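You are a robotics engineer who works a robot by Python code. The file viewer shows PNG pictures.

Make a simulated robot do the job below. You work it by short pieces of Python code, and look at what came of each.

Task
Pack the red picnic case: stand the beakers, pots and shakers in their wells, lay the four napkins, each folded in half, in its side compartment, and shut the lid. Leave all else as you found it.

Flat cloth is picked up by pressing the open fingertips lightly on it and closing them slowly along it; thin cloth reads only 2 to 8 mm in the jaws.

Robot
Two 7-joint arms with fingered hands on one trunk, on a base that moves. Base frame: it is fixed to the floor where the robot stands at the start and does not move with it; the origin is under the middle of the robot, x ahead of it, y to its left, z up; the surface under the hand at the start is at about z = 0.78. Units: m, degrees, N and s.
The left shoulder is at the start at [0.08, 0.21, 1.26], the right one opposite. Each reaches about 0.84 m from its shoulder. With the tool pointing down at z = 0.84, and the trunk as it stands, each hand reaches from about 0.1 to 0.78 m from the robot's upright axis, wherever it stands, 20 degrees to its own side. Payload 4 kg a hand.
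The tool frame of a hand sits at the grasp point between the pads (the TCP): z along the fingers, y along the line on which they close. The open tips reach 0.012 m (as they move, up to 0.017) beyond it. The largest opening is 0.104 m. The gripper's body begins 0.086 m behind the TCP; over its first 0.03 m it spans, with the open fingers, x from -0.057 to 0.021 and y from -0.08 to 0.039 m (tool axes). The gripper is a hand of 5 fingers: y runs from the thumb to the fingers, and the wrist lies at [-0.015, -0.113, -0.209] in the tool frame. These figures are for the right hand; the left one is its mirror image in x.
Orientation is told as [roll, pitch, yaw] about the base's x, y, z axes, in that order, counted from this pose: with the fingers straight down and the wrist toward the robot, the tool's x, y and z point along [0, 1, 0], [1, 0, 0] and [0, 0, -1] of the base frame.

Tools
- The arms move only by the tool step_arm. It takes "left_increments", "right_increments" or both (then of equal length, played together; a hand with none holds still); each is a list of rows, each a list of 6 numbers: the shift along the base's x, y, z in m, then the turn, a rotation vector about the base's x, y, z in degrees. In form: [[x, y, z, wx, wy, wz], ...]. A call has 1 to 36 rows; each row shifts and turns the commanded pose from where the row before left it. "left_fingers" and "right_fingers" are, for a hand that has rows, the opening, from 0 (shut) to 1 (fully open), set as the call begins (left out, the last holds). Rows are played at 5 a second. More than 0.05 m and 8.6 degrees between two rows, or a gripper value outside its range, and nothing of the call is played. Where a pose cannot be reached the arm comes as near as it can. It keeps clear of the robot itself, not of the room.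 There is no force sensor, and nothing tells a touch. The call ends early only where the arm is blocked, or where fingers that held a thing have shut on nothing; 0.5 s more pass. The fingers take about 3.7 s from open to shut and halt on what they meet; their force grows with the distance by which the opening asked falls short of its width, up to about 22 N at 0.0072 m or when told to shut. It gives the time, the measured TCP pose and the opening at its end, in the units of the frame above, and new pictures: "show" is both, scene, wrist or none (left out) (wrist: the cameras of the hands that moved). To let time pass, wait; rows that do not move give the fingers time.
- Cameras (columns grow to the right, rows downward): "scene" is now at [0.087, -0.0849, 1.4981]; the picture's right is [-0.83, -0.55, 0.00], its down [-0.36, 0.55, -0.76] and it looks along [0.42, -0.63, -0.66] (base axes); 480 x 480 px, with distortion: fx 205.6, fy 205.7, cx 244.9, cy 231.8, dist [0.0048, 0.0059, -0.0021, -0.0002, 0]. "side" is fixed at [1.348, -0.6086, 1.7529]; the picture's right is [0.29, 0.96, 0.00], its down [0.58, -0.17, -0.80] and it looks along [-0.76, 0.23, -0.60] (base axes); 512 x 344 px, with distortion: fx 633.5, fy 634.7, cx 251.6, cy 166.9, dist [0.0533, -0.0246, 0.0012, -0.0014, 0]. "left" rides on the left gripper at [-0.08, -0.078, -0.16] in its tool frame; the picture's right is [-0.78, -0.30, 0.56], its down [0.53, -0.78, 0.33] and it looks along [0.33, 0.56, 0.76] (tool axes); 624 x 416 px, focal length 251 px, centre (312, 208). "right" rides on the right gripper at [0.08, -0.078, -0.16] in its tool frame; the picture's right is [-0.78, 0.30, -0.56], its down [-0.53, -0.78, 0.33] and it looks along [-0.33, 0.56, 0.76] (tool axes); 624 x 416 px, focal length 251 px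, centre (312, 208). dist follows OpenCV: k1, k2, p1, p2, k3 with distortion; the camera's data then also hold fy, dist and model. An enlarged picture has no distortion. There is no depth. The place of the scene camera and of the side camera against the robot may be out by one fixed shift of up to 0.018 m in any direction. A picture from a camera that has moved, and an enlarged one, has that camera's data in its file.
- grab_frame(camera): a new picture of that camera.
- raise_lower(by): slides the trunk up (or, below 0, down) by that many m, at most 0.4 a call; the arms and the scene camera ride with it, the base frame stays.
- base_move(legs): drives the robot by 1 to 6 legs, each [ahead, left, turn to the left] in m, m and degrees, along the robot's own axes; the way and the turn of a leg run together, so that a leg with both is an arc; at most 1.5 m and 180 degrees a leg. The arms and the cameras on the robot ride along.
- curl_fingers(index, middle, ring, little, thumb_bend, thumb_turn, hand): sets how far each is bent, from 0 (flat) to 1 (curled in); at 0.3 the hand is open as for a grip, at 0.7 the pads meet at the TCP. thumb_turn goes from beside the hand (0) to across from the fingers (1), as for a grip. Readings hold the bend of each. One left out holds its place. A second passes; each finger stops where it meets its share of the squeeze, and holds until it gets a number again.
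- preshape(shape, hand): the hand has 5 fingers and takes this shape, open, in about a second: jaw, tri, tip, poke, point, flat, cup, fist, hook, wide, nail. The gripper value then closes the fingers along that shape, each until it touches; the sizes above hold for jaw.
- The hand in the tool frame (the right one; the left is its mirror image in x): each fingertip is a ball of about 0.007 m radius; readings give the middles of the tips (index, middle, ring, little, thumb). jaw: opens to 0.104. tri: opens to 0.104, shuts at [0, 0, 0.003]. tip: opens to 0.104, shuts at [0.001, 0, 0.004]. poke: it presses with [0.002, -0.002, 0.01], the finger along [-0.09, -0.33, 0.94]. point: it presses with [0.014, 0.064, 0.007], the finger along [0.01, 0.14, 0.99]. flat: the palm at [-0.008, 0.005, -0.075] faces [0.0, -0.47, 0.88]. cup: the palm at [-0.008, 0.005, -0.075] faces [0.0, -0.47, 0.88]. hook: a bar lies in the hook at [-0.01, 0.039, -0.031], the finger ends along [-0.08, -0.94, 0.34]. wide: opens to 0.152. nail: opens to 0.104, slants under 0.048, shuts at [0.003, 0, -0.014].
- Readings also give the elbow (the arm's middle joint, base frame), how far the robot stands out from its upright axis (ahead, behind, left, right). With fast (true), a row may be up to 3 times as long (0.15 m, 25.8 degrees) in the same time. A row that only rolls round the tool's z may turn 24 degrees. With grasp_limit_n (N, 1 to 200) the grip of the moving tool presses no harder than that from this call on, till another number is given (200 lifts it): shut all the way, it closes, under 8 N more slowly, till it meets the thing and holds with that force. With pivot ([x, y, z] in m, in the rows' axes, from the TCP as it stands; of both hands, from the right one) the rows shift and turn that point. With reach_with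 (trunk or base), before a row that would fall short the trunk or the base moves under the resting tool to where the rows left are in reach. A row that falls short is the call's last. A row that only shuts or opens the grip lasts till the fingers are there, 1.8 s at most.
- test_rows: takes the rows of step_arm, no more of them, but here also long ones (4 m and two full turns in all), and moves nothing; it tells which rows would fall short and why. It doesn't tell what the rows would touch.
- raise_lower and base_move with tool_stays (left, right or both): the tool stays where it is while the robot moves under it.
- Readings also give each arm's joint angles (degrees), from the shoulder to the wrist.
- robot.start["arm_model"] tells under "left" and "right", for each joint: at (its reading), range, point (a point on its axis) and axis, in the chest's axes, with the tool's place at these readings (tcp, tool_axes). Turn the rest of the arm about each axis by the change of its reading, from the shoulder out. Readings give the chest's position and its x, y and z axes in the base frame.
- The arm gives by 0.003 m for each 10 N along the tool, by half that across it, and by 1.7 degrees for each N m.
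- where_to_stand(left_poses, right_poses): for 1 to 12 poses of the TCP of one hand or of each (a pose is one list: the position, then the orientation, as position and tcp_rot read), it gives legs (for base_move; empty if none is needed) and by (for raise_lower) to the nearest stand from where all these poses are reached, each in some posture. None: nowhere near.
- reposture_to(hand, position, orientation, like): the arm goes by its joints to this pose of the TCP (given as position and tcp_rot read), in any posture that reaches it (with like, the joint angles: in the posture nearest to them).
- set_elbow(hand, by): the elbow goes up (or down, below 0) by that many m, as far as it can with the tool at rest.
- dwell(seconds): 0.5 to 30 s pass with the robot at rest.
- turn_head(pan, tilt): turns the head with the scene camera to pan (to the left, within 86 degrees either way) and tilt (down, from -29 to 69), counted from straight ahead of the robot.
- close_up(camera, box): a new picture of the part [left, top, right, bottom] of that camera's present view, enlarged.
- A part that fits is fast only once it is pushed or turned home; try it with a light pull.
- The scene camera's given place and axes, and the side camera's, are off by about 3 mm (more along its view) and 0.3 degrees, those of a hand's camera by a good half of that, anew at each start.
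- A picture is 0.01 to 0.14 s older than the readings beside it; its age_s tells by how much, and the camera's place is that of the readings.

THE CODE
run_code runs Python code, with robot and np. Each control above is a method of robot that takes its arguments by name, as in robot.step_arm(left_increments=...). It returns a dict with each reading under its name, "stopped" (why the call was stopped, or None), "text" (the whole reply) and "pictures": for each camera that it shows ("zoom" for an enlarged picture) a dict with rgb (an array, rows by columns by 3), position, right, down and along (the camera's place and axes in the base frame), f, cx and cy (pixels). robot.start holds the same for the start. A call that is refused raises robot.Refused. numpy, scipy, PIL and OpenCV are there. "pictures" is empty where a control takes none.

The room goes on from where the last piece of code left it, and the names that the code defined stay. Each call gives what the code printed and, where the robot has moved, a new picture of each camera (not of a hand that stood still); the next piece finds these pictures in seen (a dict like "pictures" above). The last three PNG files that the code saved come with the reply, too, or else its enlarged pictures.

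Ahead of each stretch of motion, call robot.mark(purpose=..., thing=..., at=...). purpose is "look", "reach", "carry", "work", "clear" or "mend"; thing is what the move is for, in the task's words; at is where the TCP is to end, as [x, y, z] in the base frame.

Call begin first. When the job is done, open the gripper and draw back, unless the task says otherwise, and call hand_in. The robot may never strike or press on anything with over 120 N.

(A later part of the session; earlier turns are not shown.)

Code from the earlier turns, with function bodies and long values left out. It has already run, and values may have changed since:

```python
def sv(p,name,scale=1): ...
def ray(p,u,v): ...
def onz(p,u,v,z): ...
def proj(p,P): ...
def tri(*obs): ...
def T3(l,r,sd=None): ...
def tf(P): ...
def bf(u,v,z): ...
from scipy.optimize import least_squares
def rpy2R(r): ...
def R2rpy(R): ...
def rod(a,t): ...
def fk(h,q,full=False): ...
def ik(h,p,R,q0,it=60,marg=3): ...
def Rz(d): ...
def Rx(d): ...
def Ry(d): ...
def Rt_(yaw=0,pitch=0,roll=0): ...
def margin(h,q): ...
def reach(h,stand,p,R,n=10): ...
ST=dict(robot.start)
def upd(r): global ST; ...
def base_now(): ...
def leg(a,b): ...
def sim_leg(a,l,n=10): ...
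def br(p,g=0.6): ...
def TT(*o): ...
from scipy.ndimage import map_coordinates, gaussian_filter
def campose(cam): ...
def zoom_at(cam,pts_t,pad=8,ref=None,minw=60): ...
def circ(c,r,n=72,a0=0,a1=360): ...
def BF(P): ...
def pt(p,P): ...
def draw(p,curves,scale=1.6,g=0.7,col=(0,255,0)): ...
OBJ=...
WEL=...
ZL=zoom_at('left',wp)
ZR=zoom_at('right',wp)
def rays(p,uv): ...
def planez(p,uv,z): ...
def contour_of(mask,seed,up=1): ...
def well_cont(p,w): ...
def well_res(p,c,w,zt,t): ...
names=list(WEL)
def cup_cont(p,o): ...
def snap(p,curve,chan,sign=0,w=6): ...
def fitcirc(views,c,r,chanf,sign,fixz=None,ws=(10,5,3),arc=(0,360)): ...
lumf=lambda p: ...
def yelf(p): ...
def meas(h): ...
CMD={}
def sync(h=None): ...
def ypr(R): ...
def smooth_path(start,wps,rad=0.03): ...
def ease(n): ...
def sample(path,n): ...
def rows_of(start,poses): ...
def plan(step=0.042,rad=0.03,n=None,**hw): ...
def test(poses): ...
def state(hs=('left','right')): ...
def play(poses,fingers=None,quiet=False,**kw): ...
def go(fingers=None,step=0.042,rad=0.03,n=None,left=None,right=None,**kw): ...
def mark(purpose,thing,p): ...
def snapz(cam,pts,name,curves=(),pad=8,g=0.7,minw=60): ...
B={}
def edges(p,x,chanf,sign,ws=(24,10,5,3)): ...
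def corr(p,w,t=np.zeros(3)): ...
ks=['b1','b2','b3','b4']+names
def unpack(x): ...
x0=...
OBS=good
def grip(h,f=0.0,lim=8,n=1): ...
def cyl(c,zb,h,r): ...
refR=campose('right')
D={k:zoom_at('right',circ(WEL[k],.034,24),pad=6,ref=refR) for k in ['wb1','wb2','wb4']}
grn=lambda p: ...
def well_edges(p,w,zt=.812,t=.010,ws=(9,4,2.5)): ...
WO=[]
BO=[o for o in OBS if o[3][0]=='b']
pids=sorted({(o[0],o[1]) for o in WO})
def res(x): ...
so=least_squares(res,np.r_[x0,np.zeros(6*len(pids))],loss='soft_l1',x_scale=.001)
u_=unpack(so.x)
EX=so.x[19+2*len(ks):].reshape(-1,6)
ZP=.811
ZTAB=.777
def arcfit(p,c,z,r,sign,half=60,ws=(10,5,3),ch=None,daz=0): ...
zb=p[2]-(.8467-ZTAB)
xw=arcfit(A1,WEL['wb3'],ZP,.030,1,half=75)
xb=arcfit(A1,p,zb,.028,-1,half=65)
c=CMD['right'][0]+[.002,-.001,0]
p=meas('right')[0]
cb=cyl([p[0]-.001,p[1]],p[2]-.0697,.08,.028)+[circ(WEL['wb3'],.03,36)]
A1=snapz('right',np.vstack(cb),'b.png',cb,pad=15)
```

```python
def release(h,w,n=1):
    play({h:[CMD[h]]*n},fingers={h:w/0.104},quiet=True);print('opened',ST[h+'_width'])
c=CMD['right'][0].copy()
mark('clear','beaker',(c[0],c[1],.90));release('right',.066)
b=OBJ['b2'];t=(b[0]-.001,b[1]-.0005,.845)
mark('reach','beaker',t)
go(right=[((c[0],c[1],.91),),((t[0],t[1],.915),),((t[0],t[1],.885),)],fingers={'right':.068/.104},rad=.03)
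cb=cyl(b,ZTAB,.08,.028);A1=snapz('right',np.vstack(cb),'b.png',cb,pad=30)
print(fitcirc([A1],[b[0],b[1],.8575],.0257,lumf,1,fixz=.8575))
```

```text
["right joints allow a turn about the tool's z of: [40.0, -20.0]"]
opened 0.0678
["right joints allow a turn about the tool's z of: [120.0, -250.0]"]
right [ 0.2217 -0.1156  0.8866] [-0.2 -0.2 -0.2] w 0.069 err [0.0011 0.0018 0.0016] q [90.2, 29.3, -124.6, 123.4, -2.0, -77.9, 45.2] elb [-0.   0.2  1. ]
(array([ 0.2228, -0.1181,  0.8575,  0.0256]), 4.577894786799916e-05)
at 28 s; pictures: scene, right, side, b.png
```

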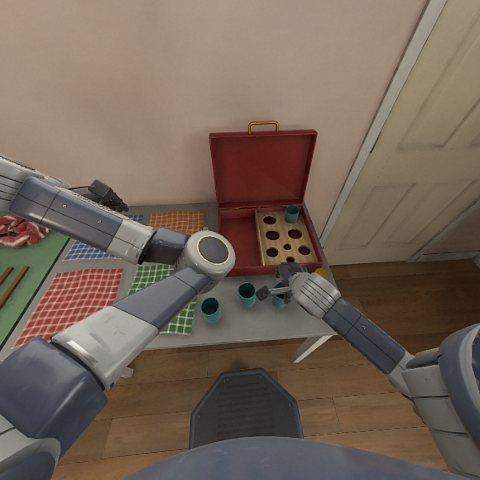

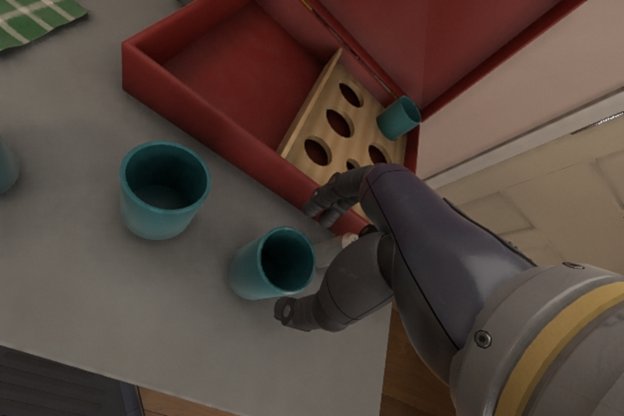

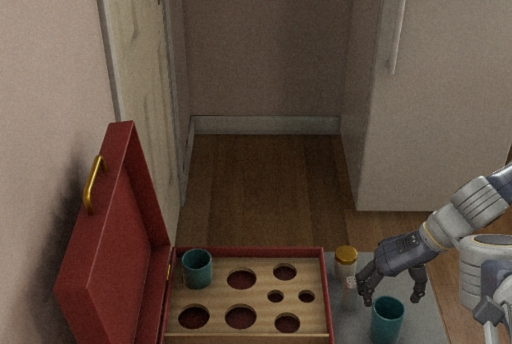

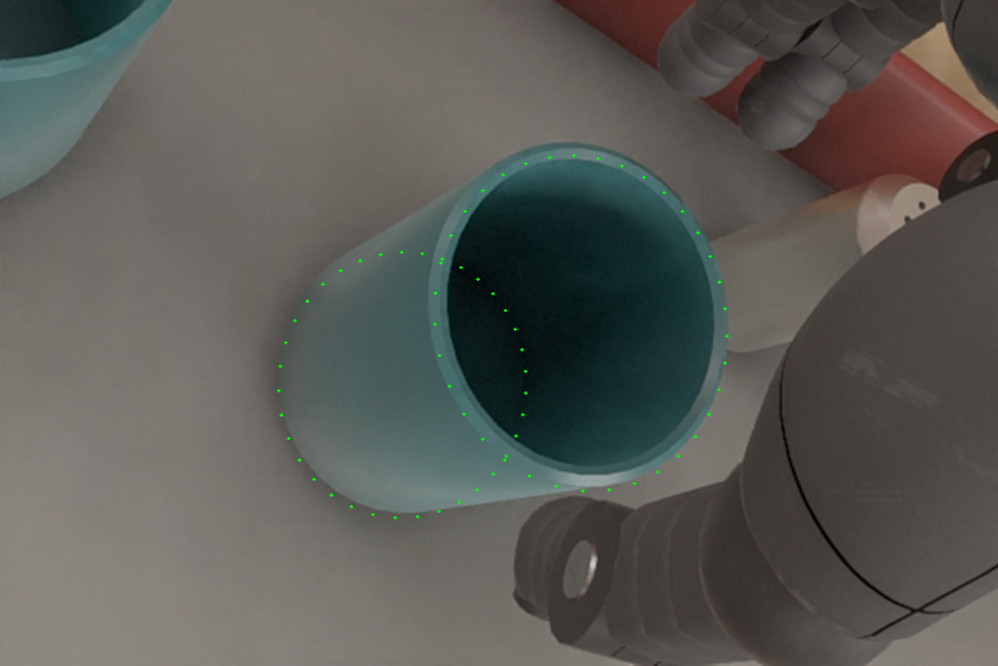

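```python
HZ={}
def pick(h,xy,z,thing,lim=8):
    e=meas(h)[0]-CMD[h][0];t=np.array([xy[0],xy[1],z])-e
    mark('reach',thing,t);c=CMD[h][0]
    go(**{h:[((t[0],t[1],(c[2]+t[2])/2),),(t,)]},step=.025,rad=.01,quiet=True)
    grip(h,0,lim);HZ[h]=meas(h)[0][2]-ZTAB
def hover(h,wk,thing,zc=.94,R=None,gap=.012,off=(0,0)):
    p0=CMD[h][0].copy();w=WEL[wk];t=np.array([w[0]+off[0]-.001,w[1]+off[1]-.0005,ZP+gap+HZ[h]-.001])
    mark('carry',thing,(t[0],t[1],ZTAB+.008+HZ[h]))
    pl=plan(**{h:[((p0[0],p0[1],zc+.005),),((t[0],t[1]+.01,zc),R),(t,)]},rad=.04)
    tx=test(pl).split('\n')[0]
    if 'every row' not in tx: print(tx);return
    play(pl)
def align(h,wk,r,H,half=65,ch=None,sign=-1):
    p=meas(h)[0];zb=p[2]-HZ[h];w=WEL[wk]
    A=zoom_at(h,np.vstack(cyl(p,zb,H,r)+[circ(w,w[3],36)]),pad=12)
    xw=arcfit(A,w,ZP,w[3],1,half=70,ws=(14,7,3));xb=arcfit(A,p,zb,r-.0005,sign,half=half,ws=(14,7,3),ch=None if ch is None else ch(A))
    print('well',xw,'foot',xb,'foot-tcp',xb[0]-p[:2],'corr',xw[0]-xb[0])
    sv(draw(A,[circ([*xw[0],ZP],w[3],48),circ([*xb[0],zb],r,48),circ([*xb[0],zb+H],r,48)]),'a.png')
    snapz('side',np.vstack(cyl(p,zb,H,r)+[circ(w,w[3],36)]),'b.png',pad=15)
    return xw[0]-xb[0]
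def lower(h,d,thing,extra=0):
    c=CMD[h][0]+[d[0],d[1],0];R=CMD[h][1];e=meas(h)[0][2]-CMD[h][0][2];ze=ZTAB+.0085+HZ[h]-e+extra
    mark('carry',thing,(c[0],c[1],ze))
    play({h:[(np.array([c[0],c[1],c[2]+(ze-c[2])*f]),R) for f in (.1,.26,.45,.68,.89,1)]})
pick('right',(.2222,-.1178),.8465,'beaker')
hover('right','wb4','beaker',off=(.001,-.001));d=align('right','wb4',.028,.08)
```

```text
["right joints allow a turn about the tool's z of: [110.0, -60.0]"]
["right joints allow a turn about the tool's z of: [110.0, -60.0]"]
right [ 0.2228 -0.1189  0.8457] [-0.1 -0.1 -0.2] w 0.0505 err [0.0016 0.0008 0.0008] q [88.4, 32.9, -128.8, 116.7, -3.8, -70.1, 52.4] elb [-0.02  0.19  1.01]
[[0.0088, 0.0315, 0.0041], [-0.0094, 0.0309, 0.0046], [-0.0241, -0.007, -0.0603], [-0.0361, -0.0072, -0.065], [-0.0005, -0.0349, 0.0032]]
["right joints allow a turn about the tool's z of: [40.0, -30.0]"]
right [ 0.2061 -0.4747  0.8914] [ 0.   0.  -0.1] w 0.05 err [ 0.0023 -0.0004  0.0007] q [11.4, 63.3, -54.8, 33.8, 33.8, -49.7, 22.1] elb [ 0.09 -0.07  1.12]
well (array([ 0.2044, -0.4744]), 0.00013) foot (array([ 0.2064, -0.4744]), 0.00016) foot-tcp [0.0003 0.0003] corr [-0.002  -0.0001]
at 35 s; pictures: scene, right, side, a.png, b.png
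```

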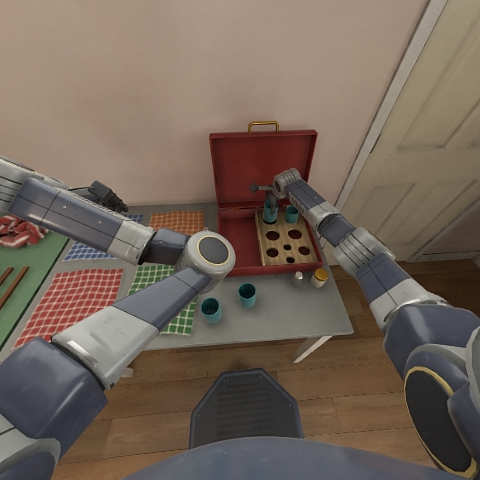

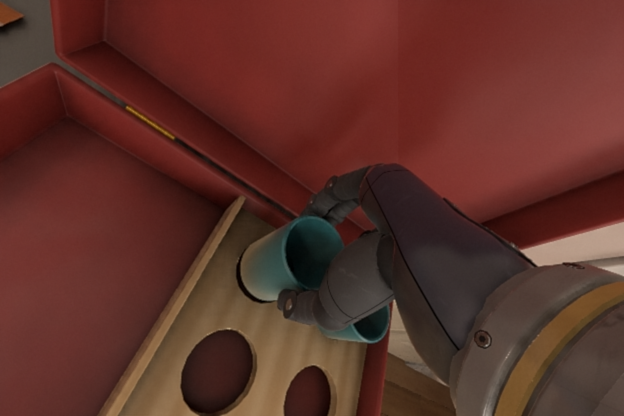

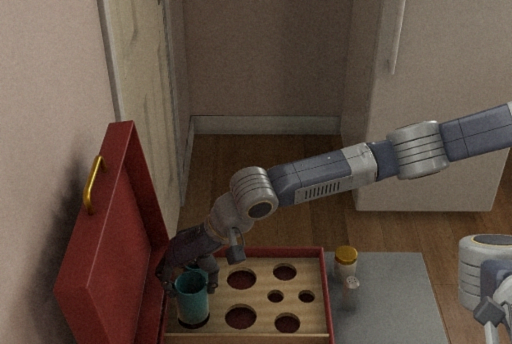

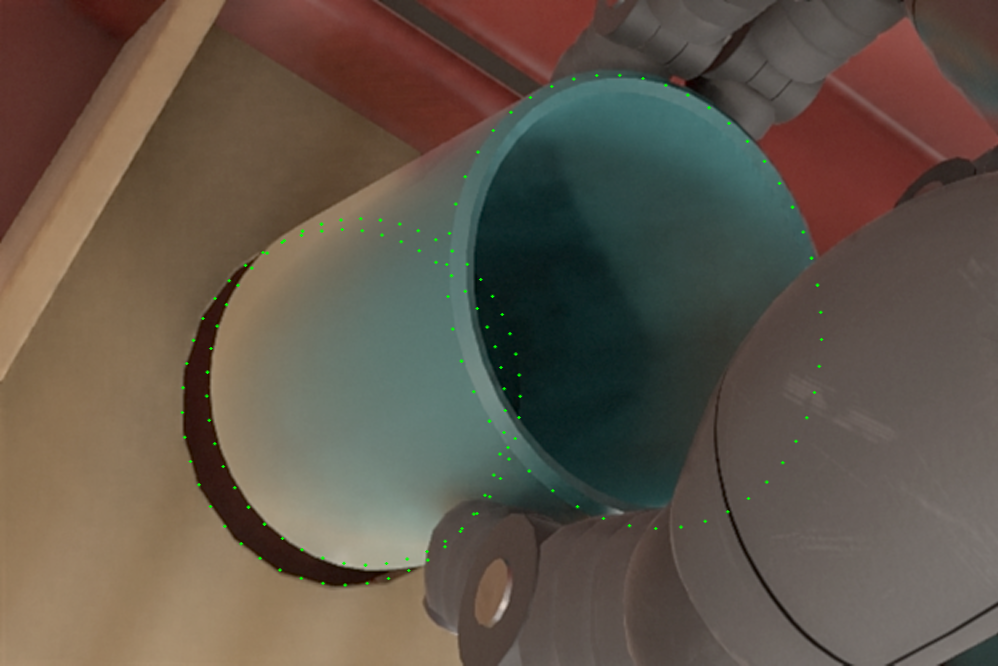

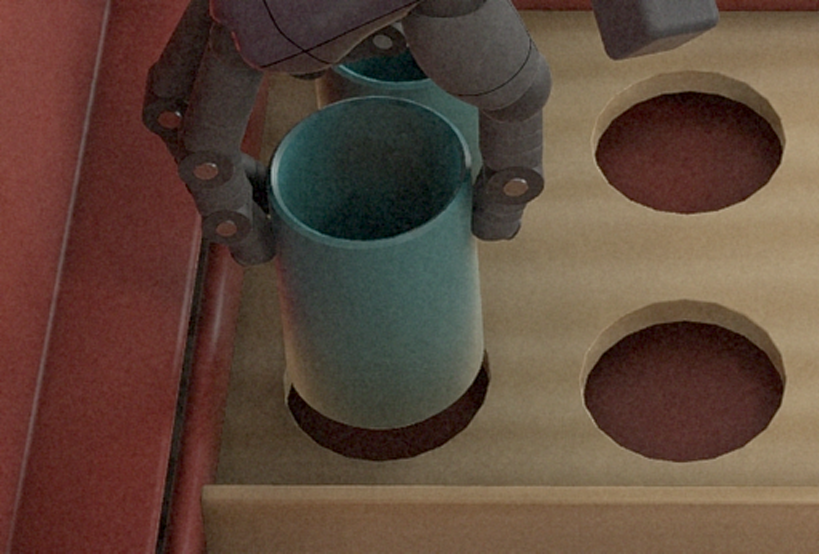

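```python
lower('right',d,'beaker');snapz('side',np.vstack(cyl(WEL['wb4'],.8,.07,.05)),'a.png',pad=25)
c=CMD['right'][0].copy()
mark('clear','beaker',(c[0],c[1],.90));release('right',.066)
b=OBJ['b3'];t=(b[0]-.001,b[1]-.0015,.845)
mark('reach','beaker',t)
go(right=[((c[0],c[1],.91),),((t[0],t[1],.91),),((t[0],t[1],.885),)],left=[((0.78,-0.32,0.98),Rt_())],fingers={'right':.068/.104},rad=.03)
def seecup(h,b):
    cb=cyl(b,ZTAB,.08,.028);A1=snapz(h,np.vstack(cb),'b.png',cb,pad=30)
    x=fitcirc([A1],[b[0],b[1],.8575],.0257,lumf,1,fixz=.8575,ws=(20,10,5,3));print(x);return x[0]
x=seecup('right',b)
```

```text
["right joints allow a turn about the tool's z of: [30.0, -20.0]"]
right [ 0.2029 -0.4743  0.854 ] [-0.1  0.  -0.2] w 0.05 err [0.0011 0.     0.0005] q [9.1, 61.6, -54.2, 27.3, 33.9, -43.6, 20.5] elb [ 0.1  -0.07  1.11]
["right joints allow a turn about the tool's z of: [40.0, -20.0]"]
opened 0.0655
["left joints allow a turn about the tool's z of: [80.0, -140.0]", "right joints allow a turn about the tool's z of: [40.0, -250.0]"]
left [ 0.7816 -0.3184  0.9799] [-0.1  0.3 -0.1] w 0.1037 err [ 0.0016  0.0016 -0.0001] q [-7.2, 67.3, 73.8, 74.1, -30.8, -80.9, -62.9] elb [ 0.53 -0.08  1.14]
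right [ 0.334  -0.126   0.8864] [-0.1 -0.1 -0.2] w 0.0673 err [0.0021 0.0012 0.0014] q [41.4, 20.5, -95.0, 112.4, -10.9, -90.0, 56.7] elb [0.07 0.11 0.98]
(array([ 0.3339, -0.1269,  0.8575,  0.0256]), 5.2490701400901424e-05)
at 41 s; pictures: scene, right, left, side, a.png, b.png
```

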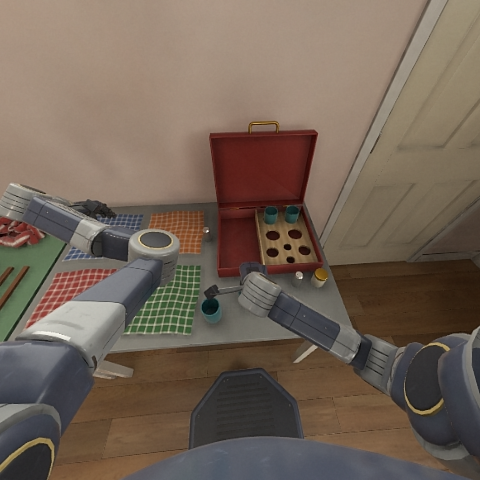

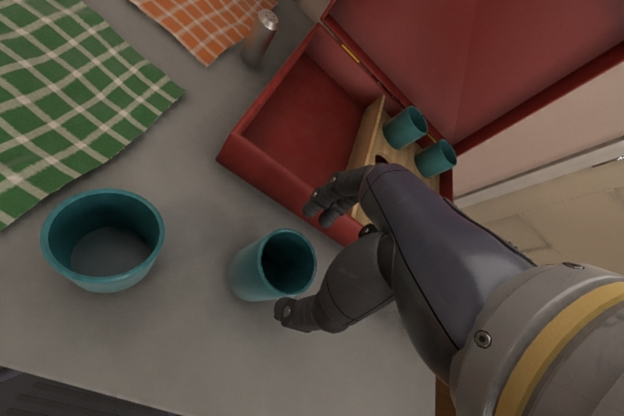

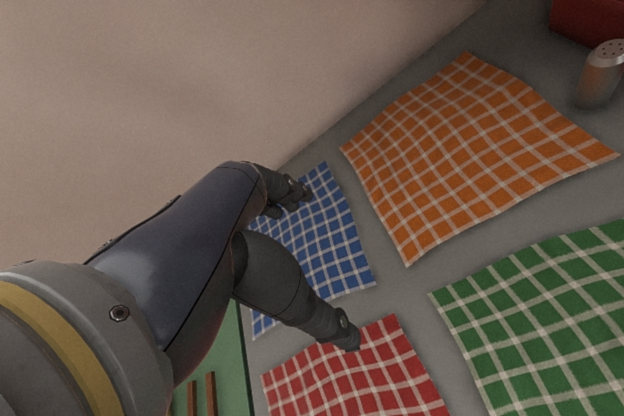

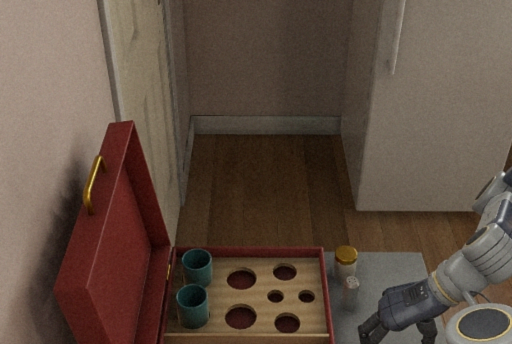

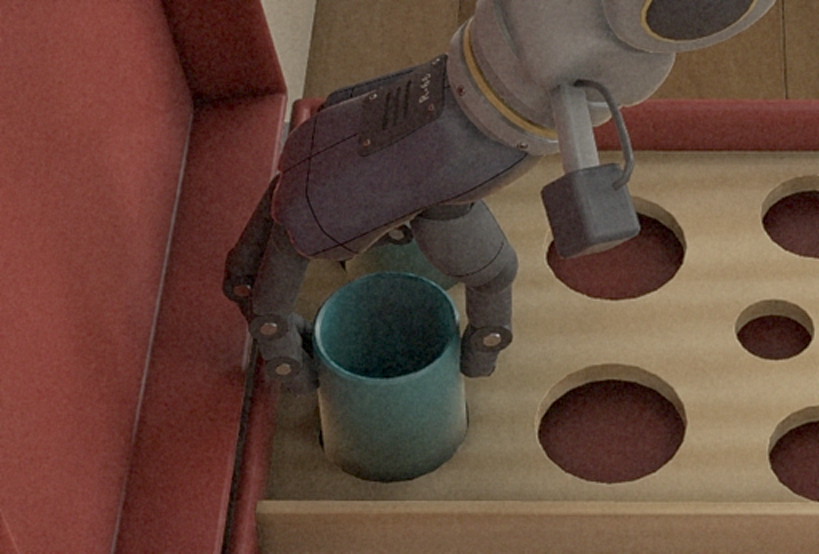

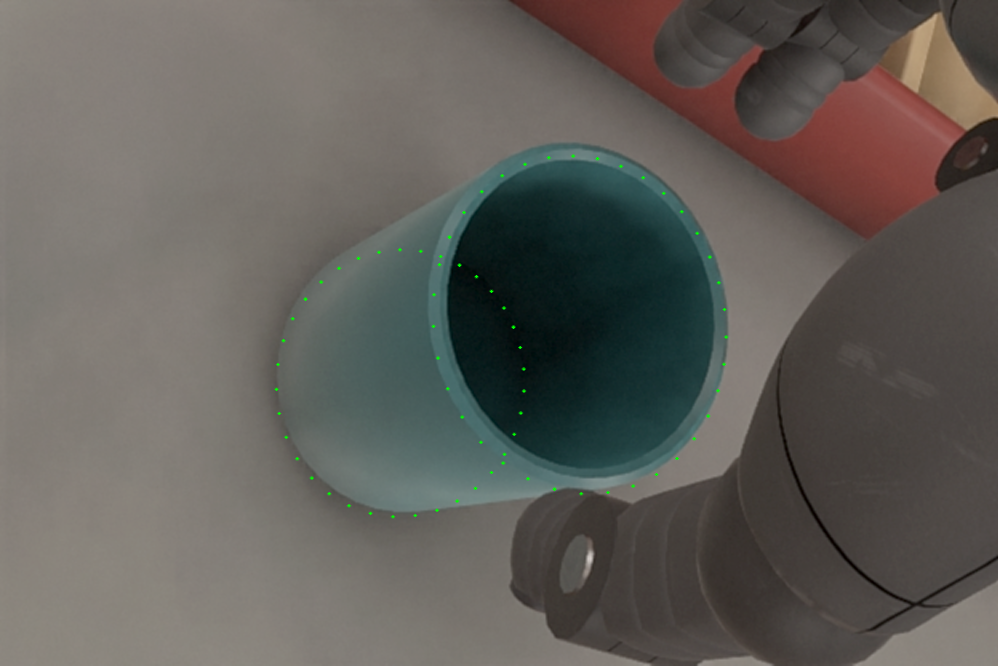

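```python
BK=dict(orange=campose('left'))
pick('right',(x[0]-.0005,x[1]+.0003),.848,'beaker')
hover('right','wb1','beaker',off=(0,-.001),zc=.935);d=align('right','wb1',.028,.08)
```

```text
["right joints allow a turn about the tool's z of: [50.0, -240.0]"]
["right joints allow a turn about the tool's z of: [50.0, -240.0]"]
right [ 0.3331 -0.1266  0.8478] [-0.1 -0.1 -0.2] w 0.051 err [0.0019 0.0013 0.0012] q [49.8, 20.0, -104.8, 107.3, -12.6, -82.6, 59.8] elb [0.06 0.12 0.98]
[[0.0098, 0.0325, 0.004], [-0.0087, 0.0321, 0.0038], [-0.0247, -0.007, -0.0627], [-0.0352, -0.0076, -0.0688], [-0.0008, -0.0336, 0.0032]]
["right joints allow a turn about the tool's z of: [100.0, -70.0]"]
right [ 0.1084 -0.3859  0.8926] [-0.1  0.  -0.2] w 0.051 err [ 0.0008  0.0008 -0.0002] q [38.2, 49.5, -58.4, 66.4, 30.4, -60.2, 16.7] elb [0.01 0.02 1.06]
well (array([ 0.1094, -0.3863]), 8e-05) foot (array([ 0.1097, -0.3876]), 0.00016) foot-tcp [ 0.0013 -0.0017] corr [-0.0003  0.0013]
at 47 s; pictures: scene, right, side, a.png, b.png
```

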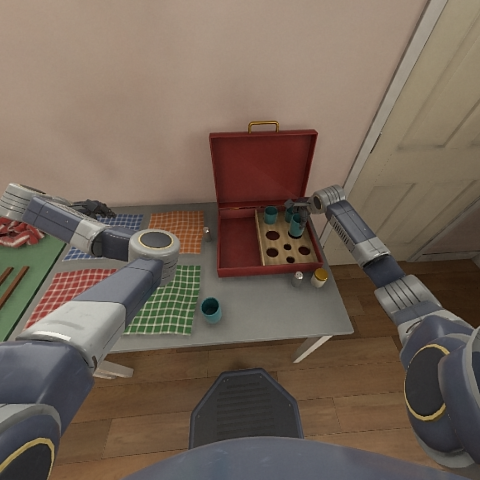

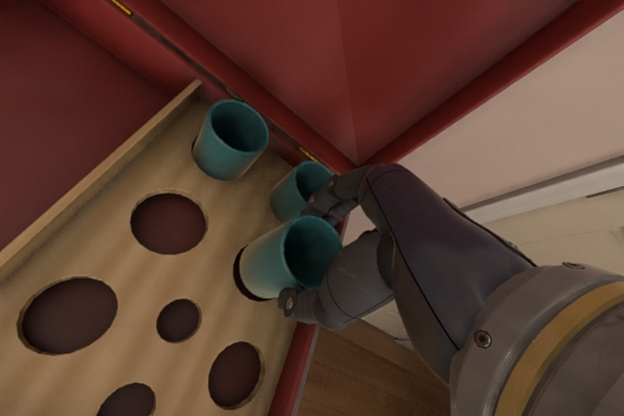

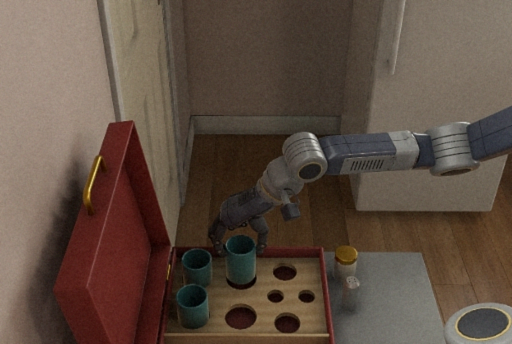

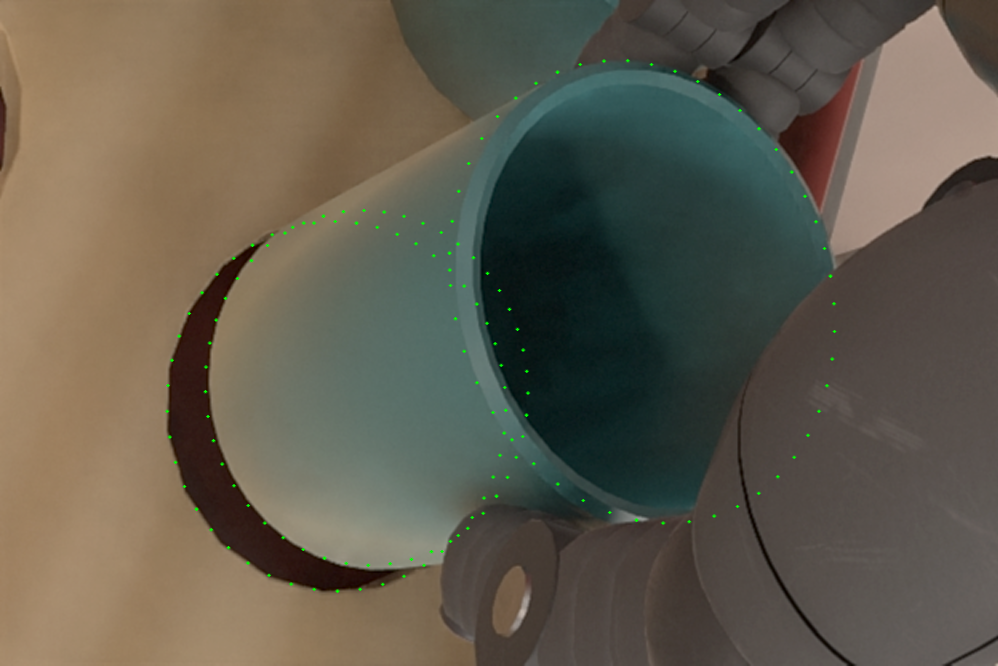

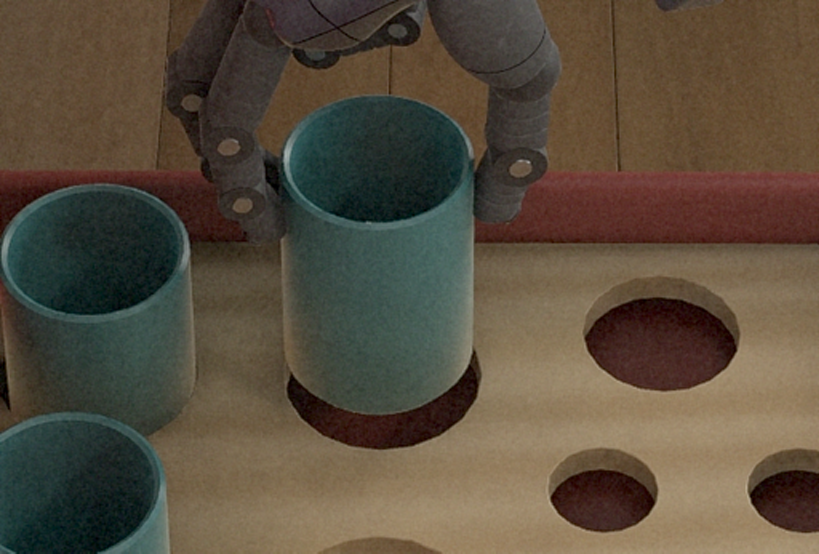

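```python
lower('right',d,'beaker');snapz('side',np.vstack(cyl(WEL['wb1'],.8,.07,.05)),'a.png',pad=25)
c=CMD['right'][0].copy()
mark('clear','beaker',(c[0],c[1],.90));release('right',.064)
b=OBJ['b4'];t=(b[0]-.001,b[1]-.002,.845)
mark('reach','beaker',t)
pl=plan(right=[((c[0],c[1],.91),),((t[0],t[1],.91),),((t[0],t[1],.885),)]);print(test(pl).split('\n')[0])
play(pl,fingers={'right':.067/.104})
x=seecup('right',b)
```

```text
["right joints allow a turn about the tool's z of: [90.0, -70.0]"]
right [ 0.1085 -0.385   0.8572] [ 0.  -0.1 -0.2] w 0.051 err [0.0013 0.0004 0.0007] q [37.5, 46.7, -58.7, 62.6, 28.7, -55.0, 15.8] elb [0.02 0.02 1.05]
["right joints allow a turn about the tool's z of: [90.0, -70.0]"]
opened 0.0643
every row is in reach
["right joints allow a turn about the tool's z of: [20.0, -210.0]"]
right [ 0.4508 -0.0847  0.886 ] [-0.1 -0.1 -0.3] w 0.066 err [0.0018 0.0009 0.001 ] q [-6.1, 29.1, -73.0, 99.2, -9.1, -101.1, 77.3] elb [0.15 0.04 1.  ]
(array([ 0.4493, -0.0856,  0.8575,  0.027 ]), 0.00016501774413885464)
at 54 s; pictures: scene, right, side, a.png, b.png
```

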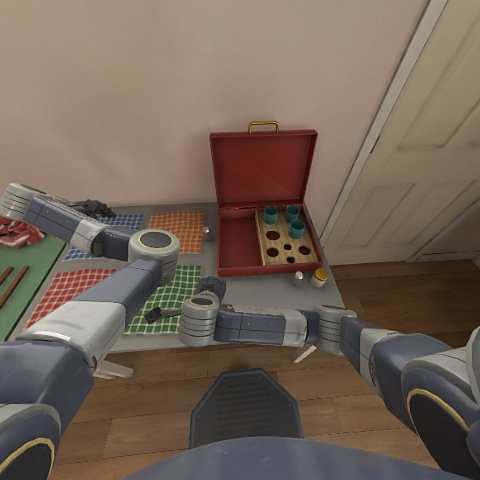

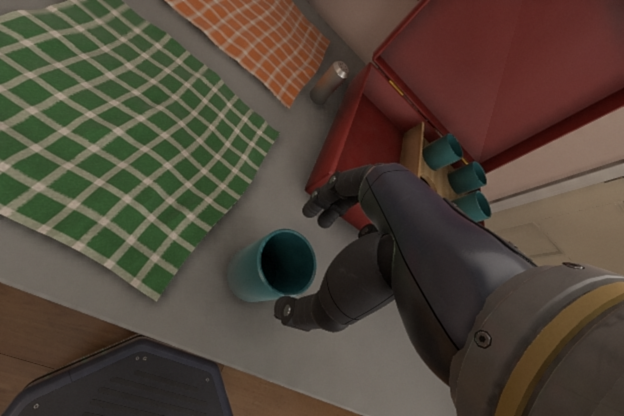

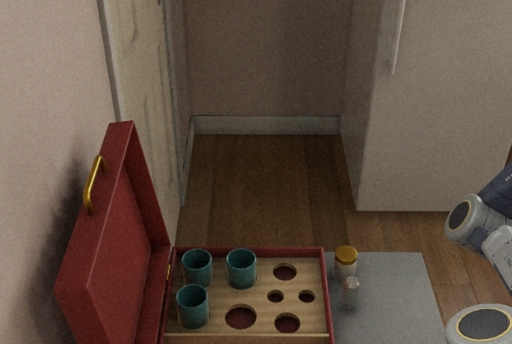

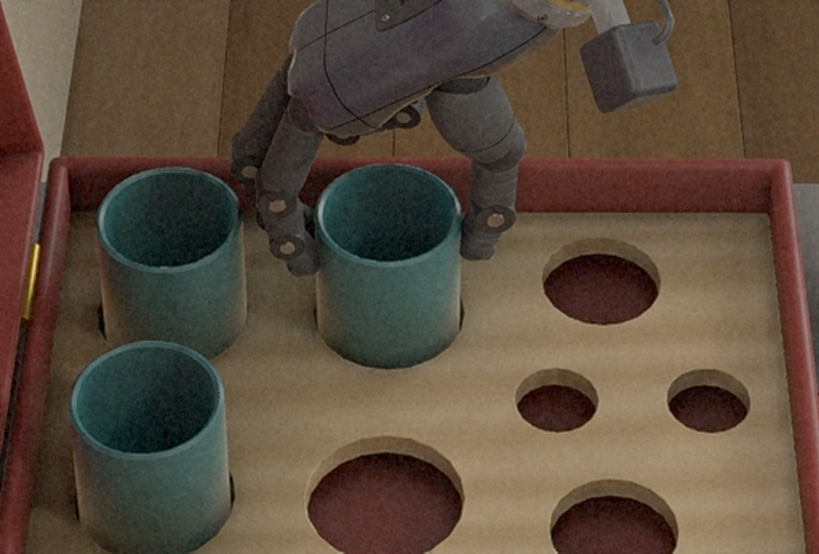

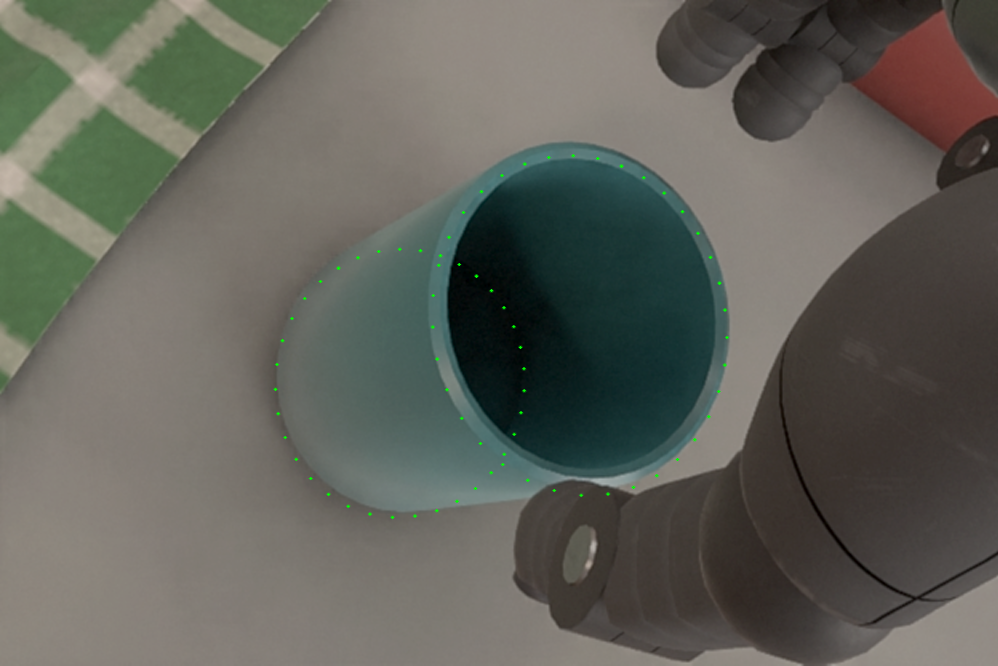

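```python
Q1=zoom_at('right',cyl([.479,-.41],ZTAB,.075,.015)[0].tolist()+cyl([.479,-.41],ZTAB,.075,.015)[1].tolist(),pad=10)
Q2=zoom_at('left',cyl([.479,-.41],ZTAB,.075,.015)[0].tolist()+cyl([.479,-.41],ZTAB,.075,.015)[1].tolist(),pad=10)
BK['green']=campose('right')
pick('right',(.4502,-.0846),.848,'beaker')
hover('right','wb2','beaker',off=(-.001,0),zc=.935);d=align('right','wb2',.028,.08)
sv(np.hstack([br(Q1),br(Q2)]),'c.png')
```

```text
["right joints allow a turn about the tool's z of: [40.0, -220.0]"]
["right joints allow a turn about the tool's z of: [40.0, -220.0]"]
right [ 0.4499 -0.084   0.8482] [-0.1 -0.1 -0.2] w 0.0503 err [0.0015 0.0014 0.0012] q [-2.6, 25.9, -77.3, 94.9, -11.6, -94.7, 79.4] elb [0.14 0.05 0.99]
[[0.0081, 0.0323, 0.0043], [-0.0084, 0.0305, 0.0039], [-0.0247, -0.008, -0.0619], [-0.0355, -0.0083, -0.0668], [-0.0002, -0.0353, 0.0025]]
["right joints allow a turn about the tool's z of: [90.0, -80.0]"]
right [ 0.2023 -0.3851  0.8941] [ 0.   0.  -0.2] w 0.05 err [0.0007 0.0008 0.0009] q [26.1, 48.0, -56.2, 67.6, 21.3, -64.0, 28.6] elb [ 0.05 -0.01  1.05]
well (array([ 0.2046, -0.3864]), 0.0001) foot (array([ 0.2042, -0.3857]), 0.00015) foot-tcp [ 0.0019 -0.0007] corr [ 0.0004 -0.0007]
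at 59 s; pictures: scene, right, side, a.png, b.png, c.png
```

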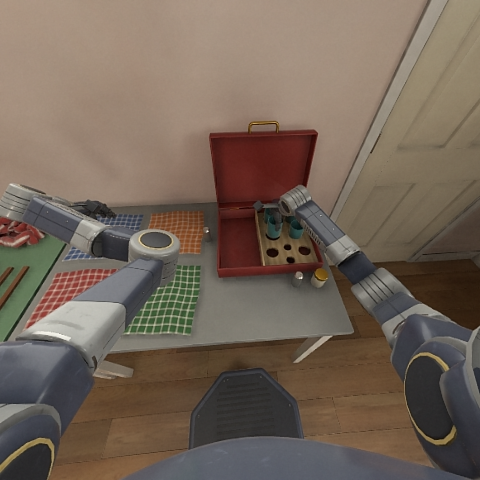

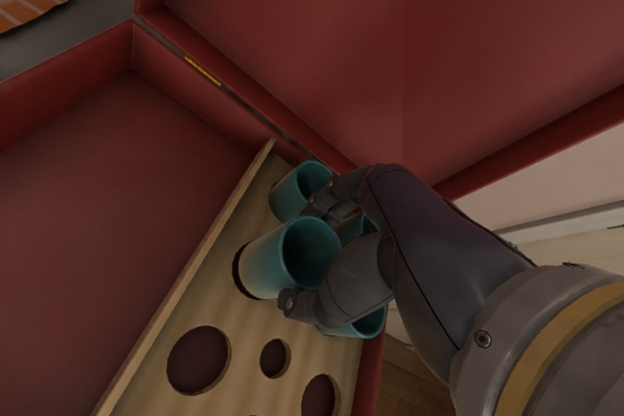

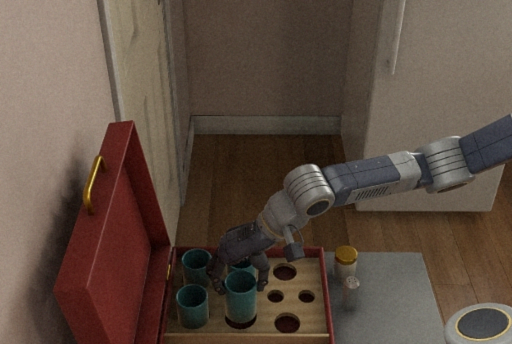

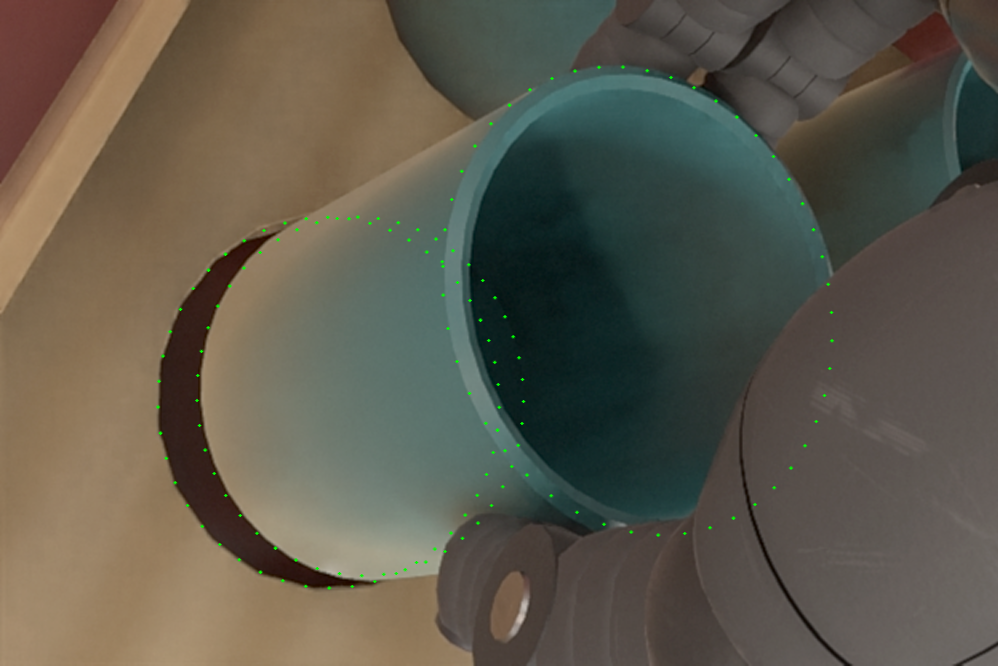

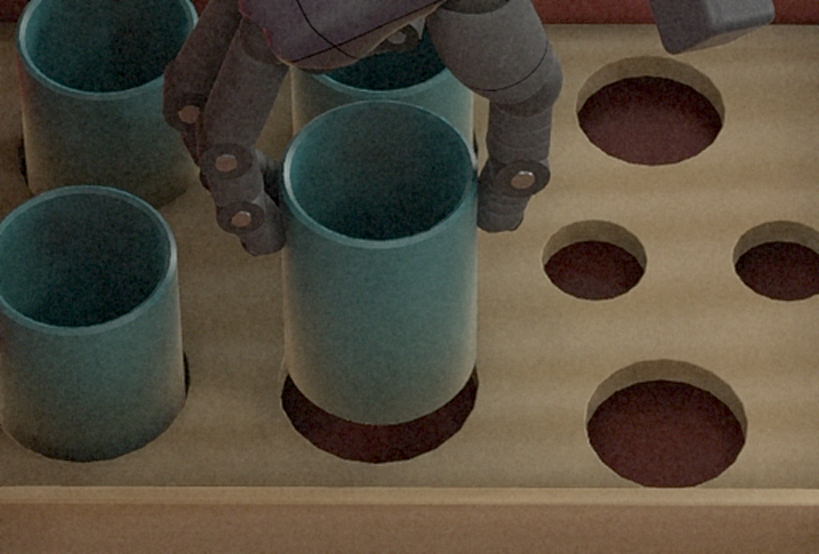

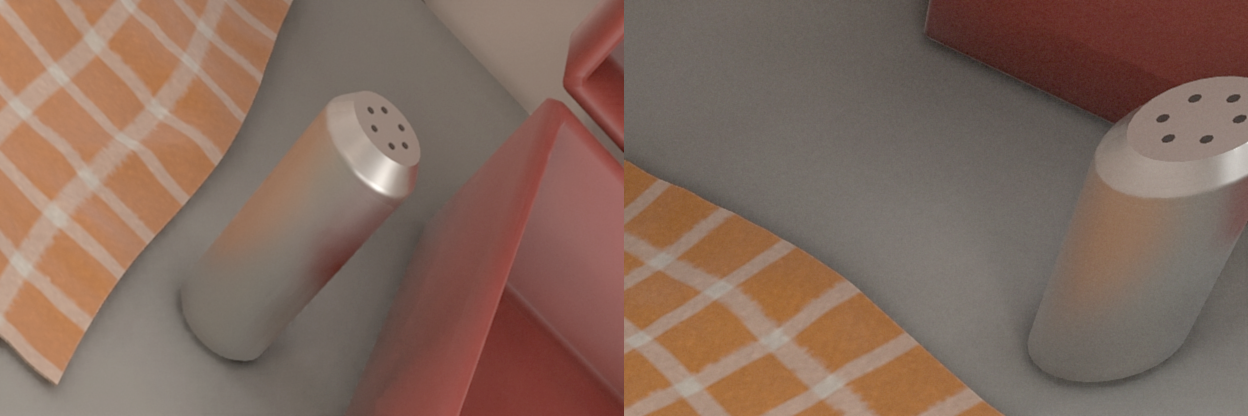

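```python
print('sh2',TT((Q1,388,128),(Q2,1201-624,118)))
lower('right',d,'beaker');snapz('side',np.vstack(cyl(WEL['wb2'],.8,.07,.05)),'a.png',pad=25)
c=CMD['right'][0].copy()
mark('clear','beaker',(c[0],c[1],.90));release('right',.064)
b=OBJ['pot']=[.0695,-.175,.842,.022];t=(b[0]-.001,b[1]-.001,.831)
mark('reach','pot',t)
pl=plan(right=[((c[0],c[1],.91),),((t[0],t[1],.905),Rt_(45)),((t[0],t[1],.872),)]);print(test(pl).split('\n')[0])
play(pl,fingers={'right':.056/.104})
cb=cyl(b,ZTAB,.065,.022);A1=snapz('right',np.vstack(cb),'b.png',cb,pad=30)
A2=snapz('side',np.vstack(cb),'c.png',pad=30)
```

```text
sh2 (array([ 0.4793, -0.4048,  0.8506]), [0.0004, 0.0004])
["right joints allow a turn about the tool's z of: [80.0, -80.0]"]
right [ 0.2028 -0.385   0.8568] [-0.1  0.  -0.2] w 0.0498 err [0.0008 0.0015 0.001 ] q [25.1, 45.3, -56.6, 63.3, 19.3, -58.4, 28.7] elb [0.06 0.   1.04]
["right joints allow a turn about the tool's z of: [80.0, -80.0]"]
opened 0.066
every row is in reach
["right joints allow a turn about the tool's z of: [90.0, -150.0]"]
right [ 0.0697 -0.1747  0.8727] [44.9 -0.1 -0.1] w 0.0563 err [0.0012 0.0013 0.0007] q [83.7, 28.3, -68.6, 94.8, 56.9, -81.5, -53.0] elb [0.02 0.18 0.99]
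at 65 s; pictures: scene, right, side, a.png, b.png, c.png
```

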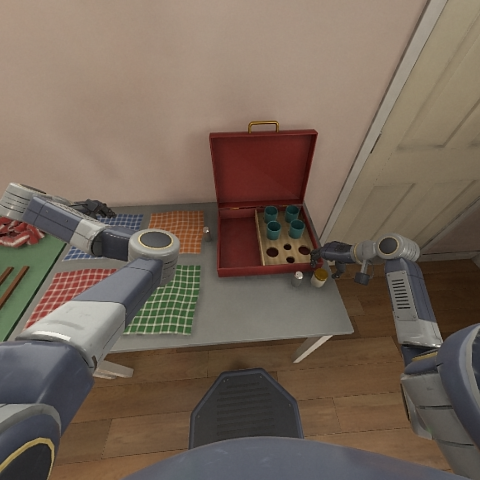

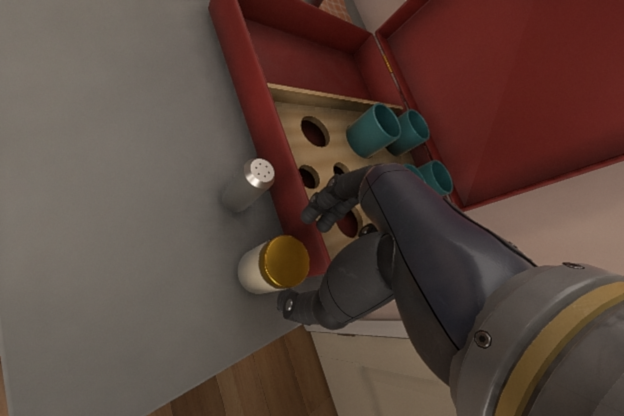

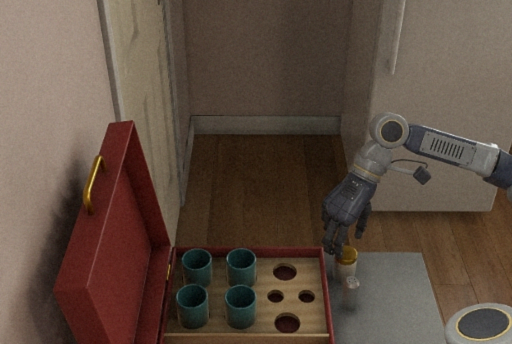

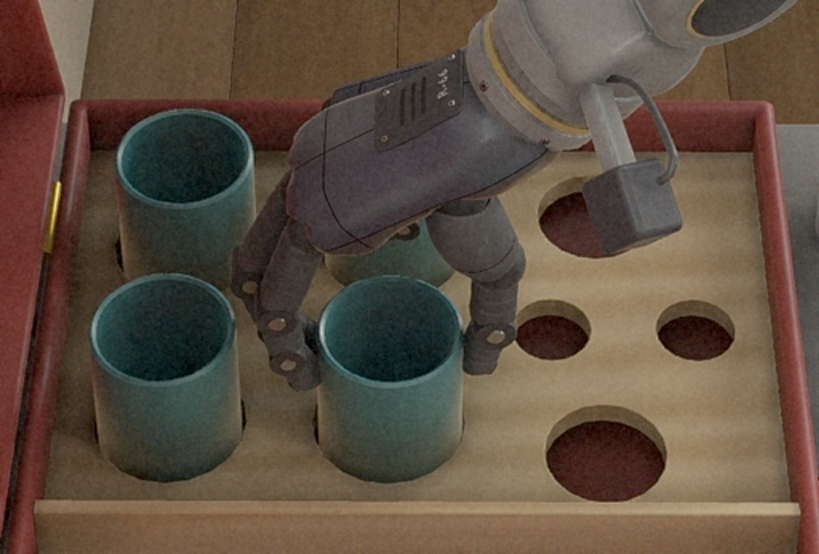

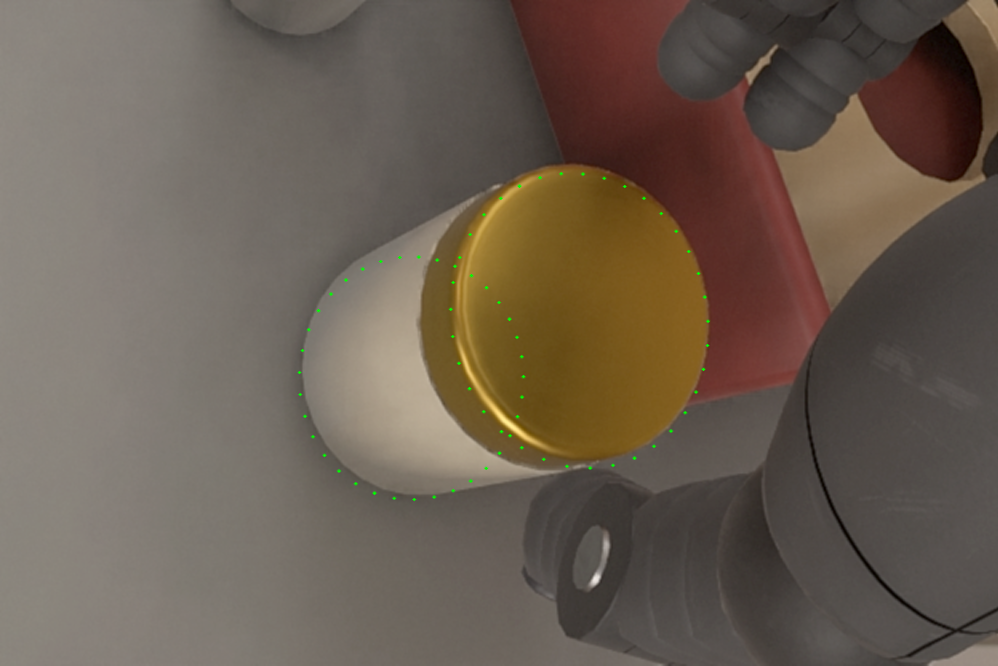

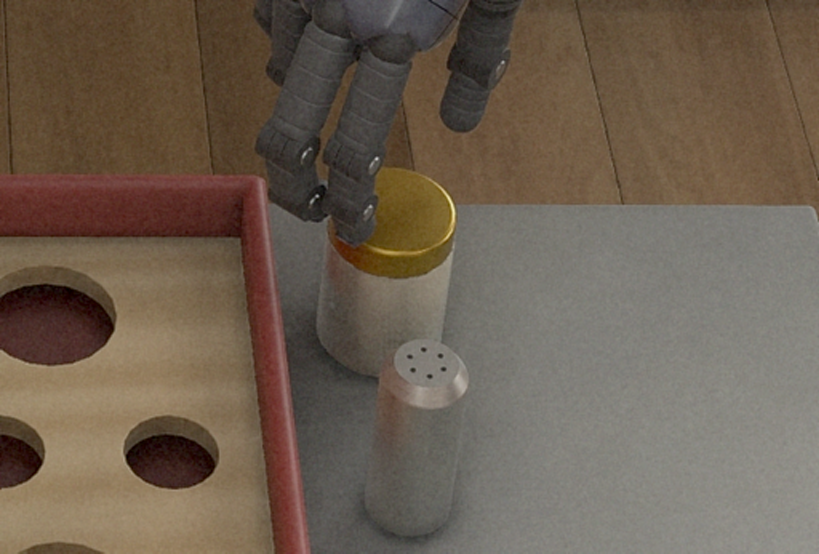

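```python
pick('right',(.0701,-.1754),.831,'pot')
hover('right','wp1','pot',off=(0,-.0005),zc=.912);d=align('right','wp1',.022,.065)
```

```text
["right joints allow a turn about the tool's z of: [100.0, -150.0]"]
["right joints allow a turn about the tool's z of: [100.0, -150.0]"]
right [ 0.0696 -0.1753  0.8309] [44.8  0.  -0.1] w 0.0405 err [0.0007 0.0014 0.0006] q [85.5, 25.2, -71.5, 89.3, 55.1, -76.5, -58.4] elb [0.03 0.19 0.99]
[[0.0091, 0.0265, 0.0033], [-0.0089, 0.0254, 0.0039], [-0.0248, -0.0069, -0.0598], [-0.0358, -0.0081, -0.0655], [-0.0005, -0.0293, 0.0032]]
["right joints allow a turn about the tool's z of: [200.0, -80.0]"]
right [ 0.0902 -0.2982  0.8766] [44.8  0.  -0.1] w 0.04 err [0.0005 0.0011 0.0007] q [54.1, 45.1, -59.4, 70.4, 64.0, -69.0, -47.0] elb [-0.02  0.07  1.04]
well (array([ 0.0888, -0.3001]), 0.00021) foot (array([ 0.0911, -0.2981]), 0.00015) foot-tcp [0.0008 0.0001] corr [-0.0023 -0.002 ]
at 70 s; pictures: scene, right, side, a.png, b.png
```

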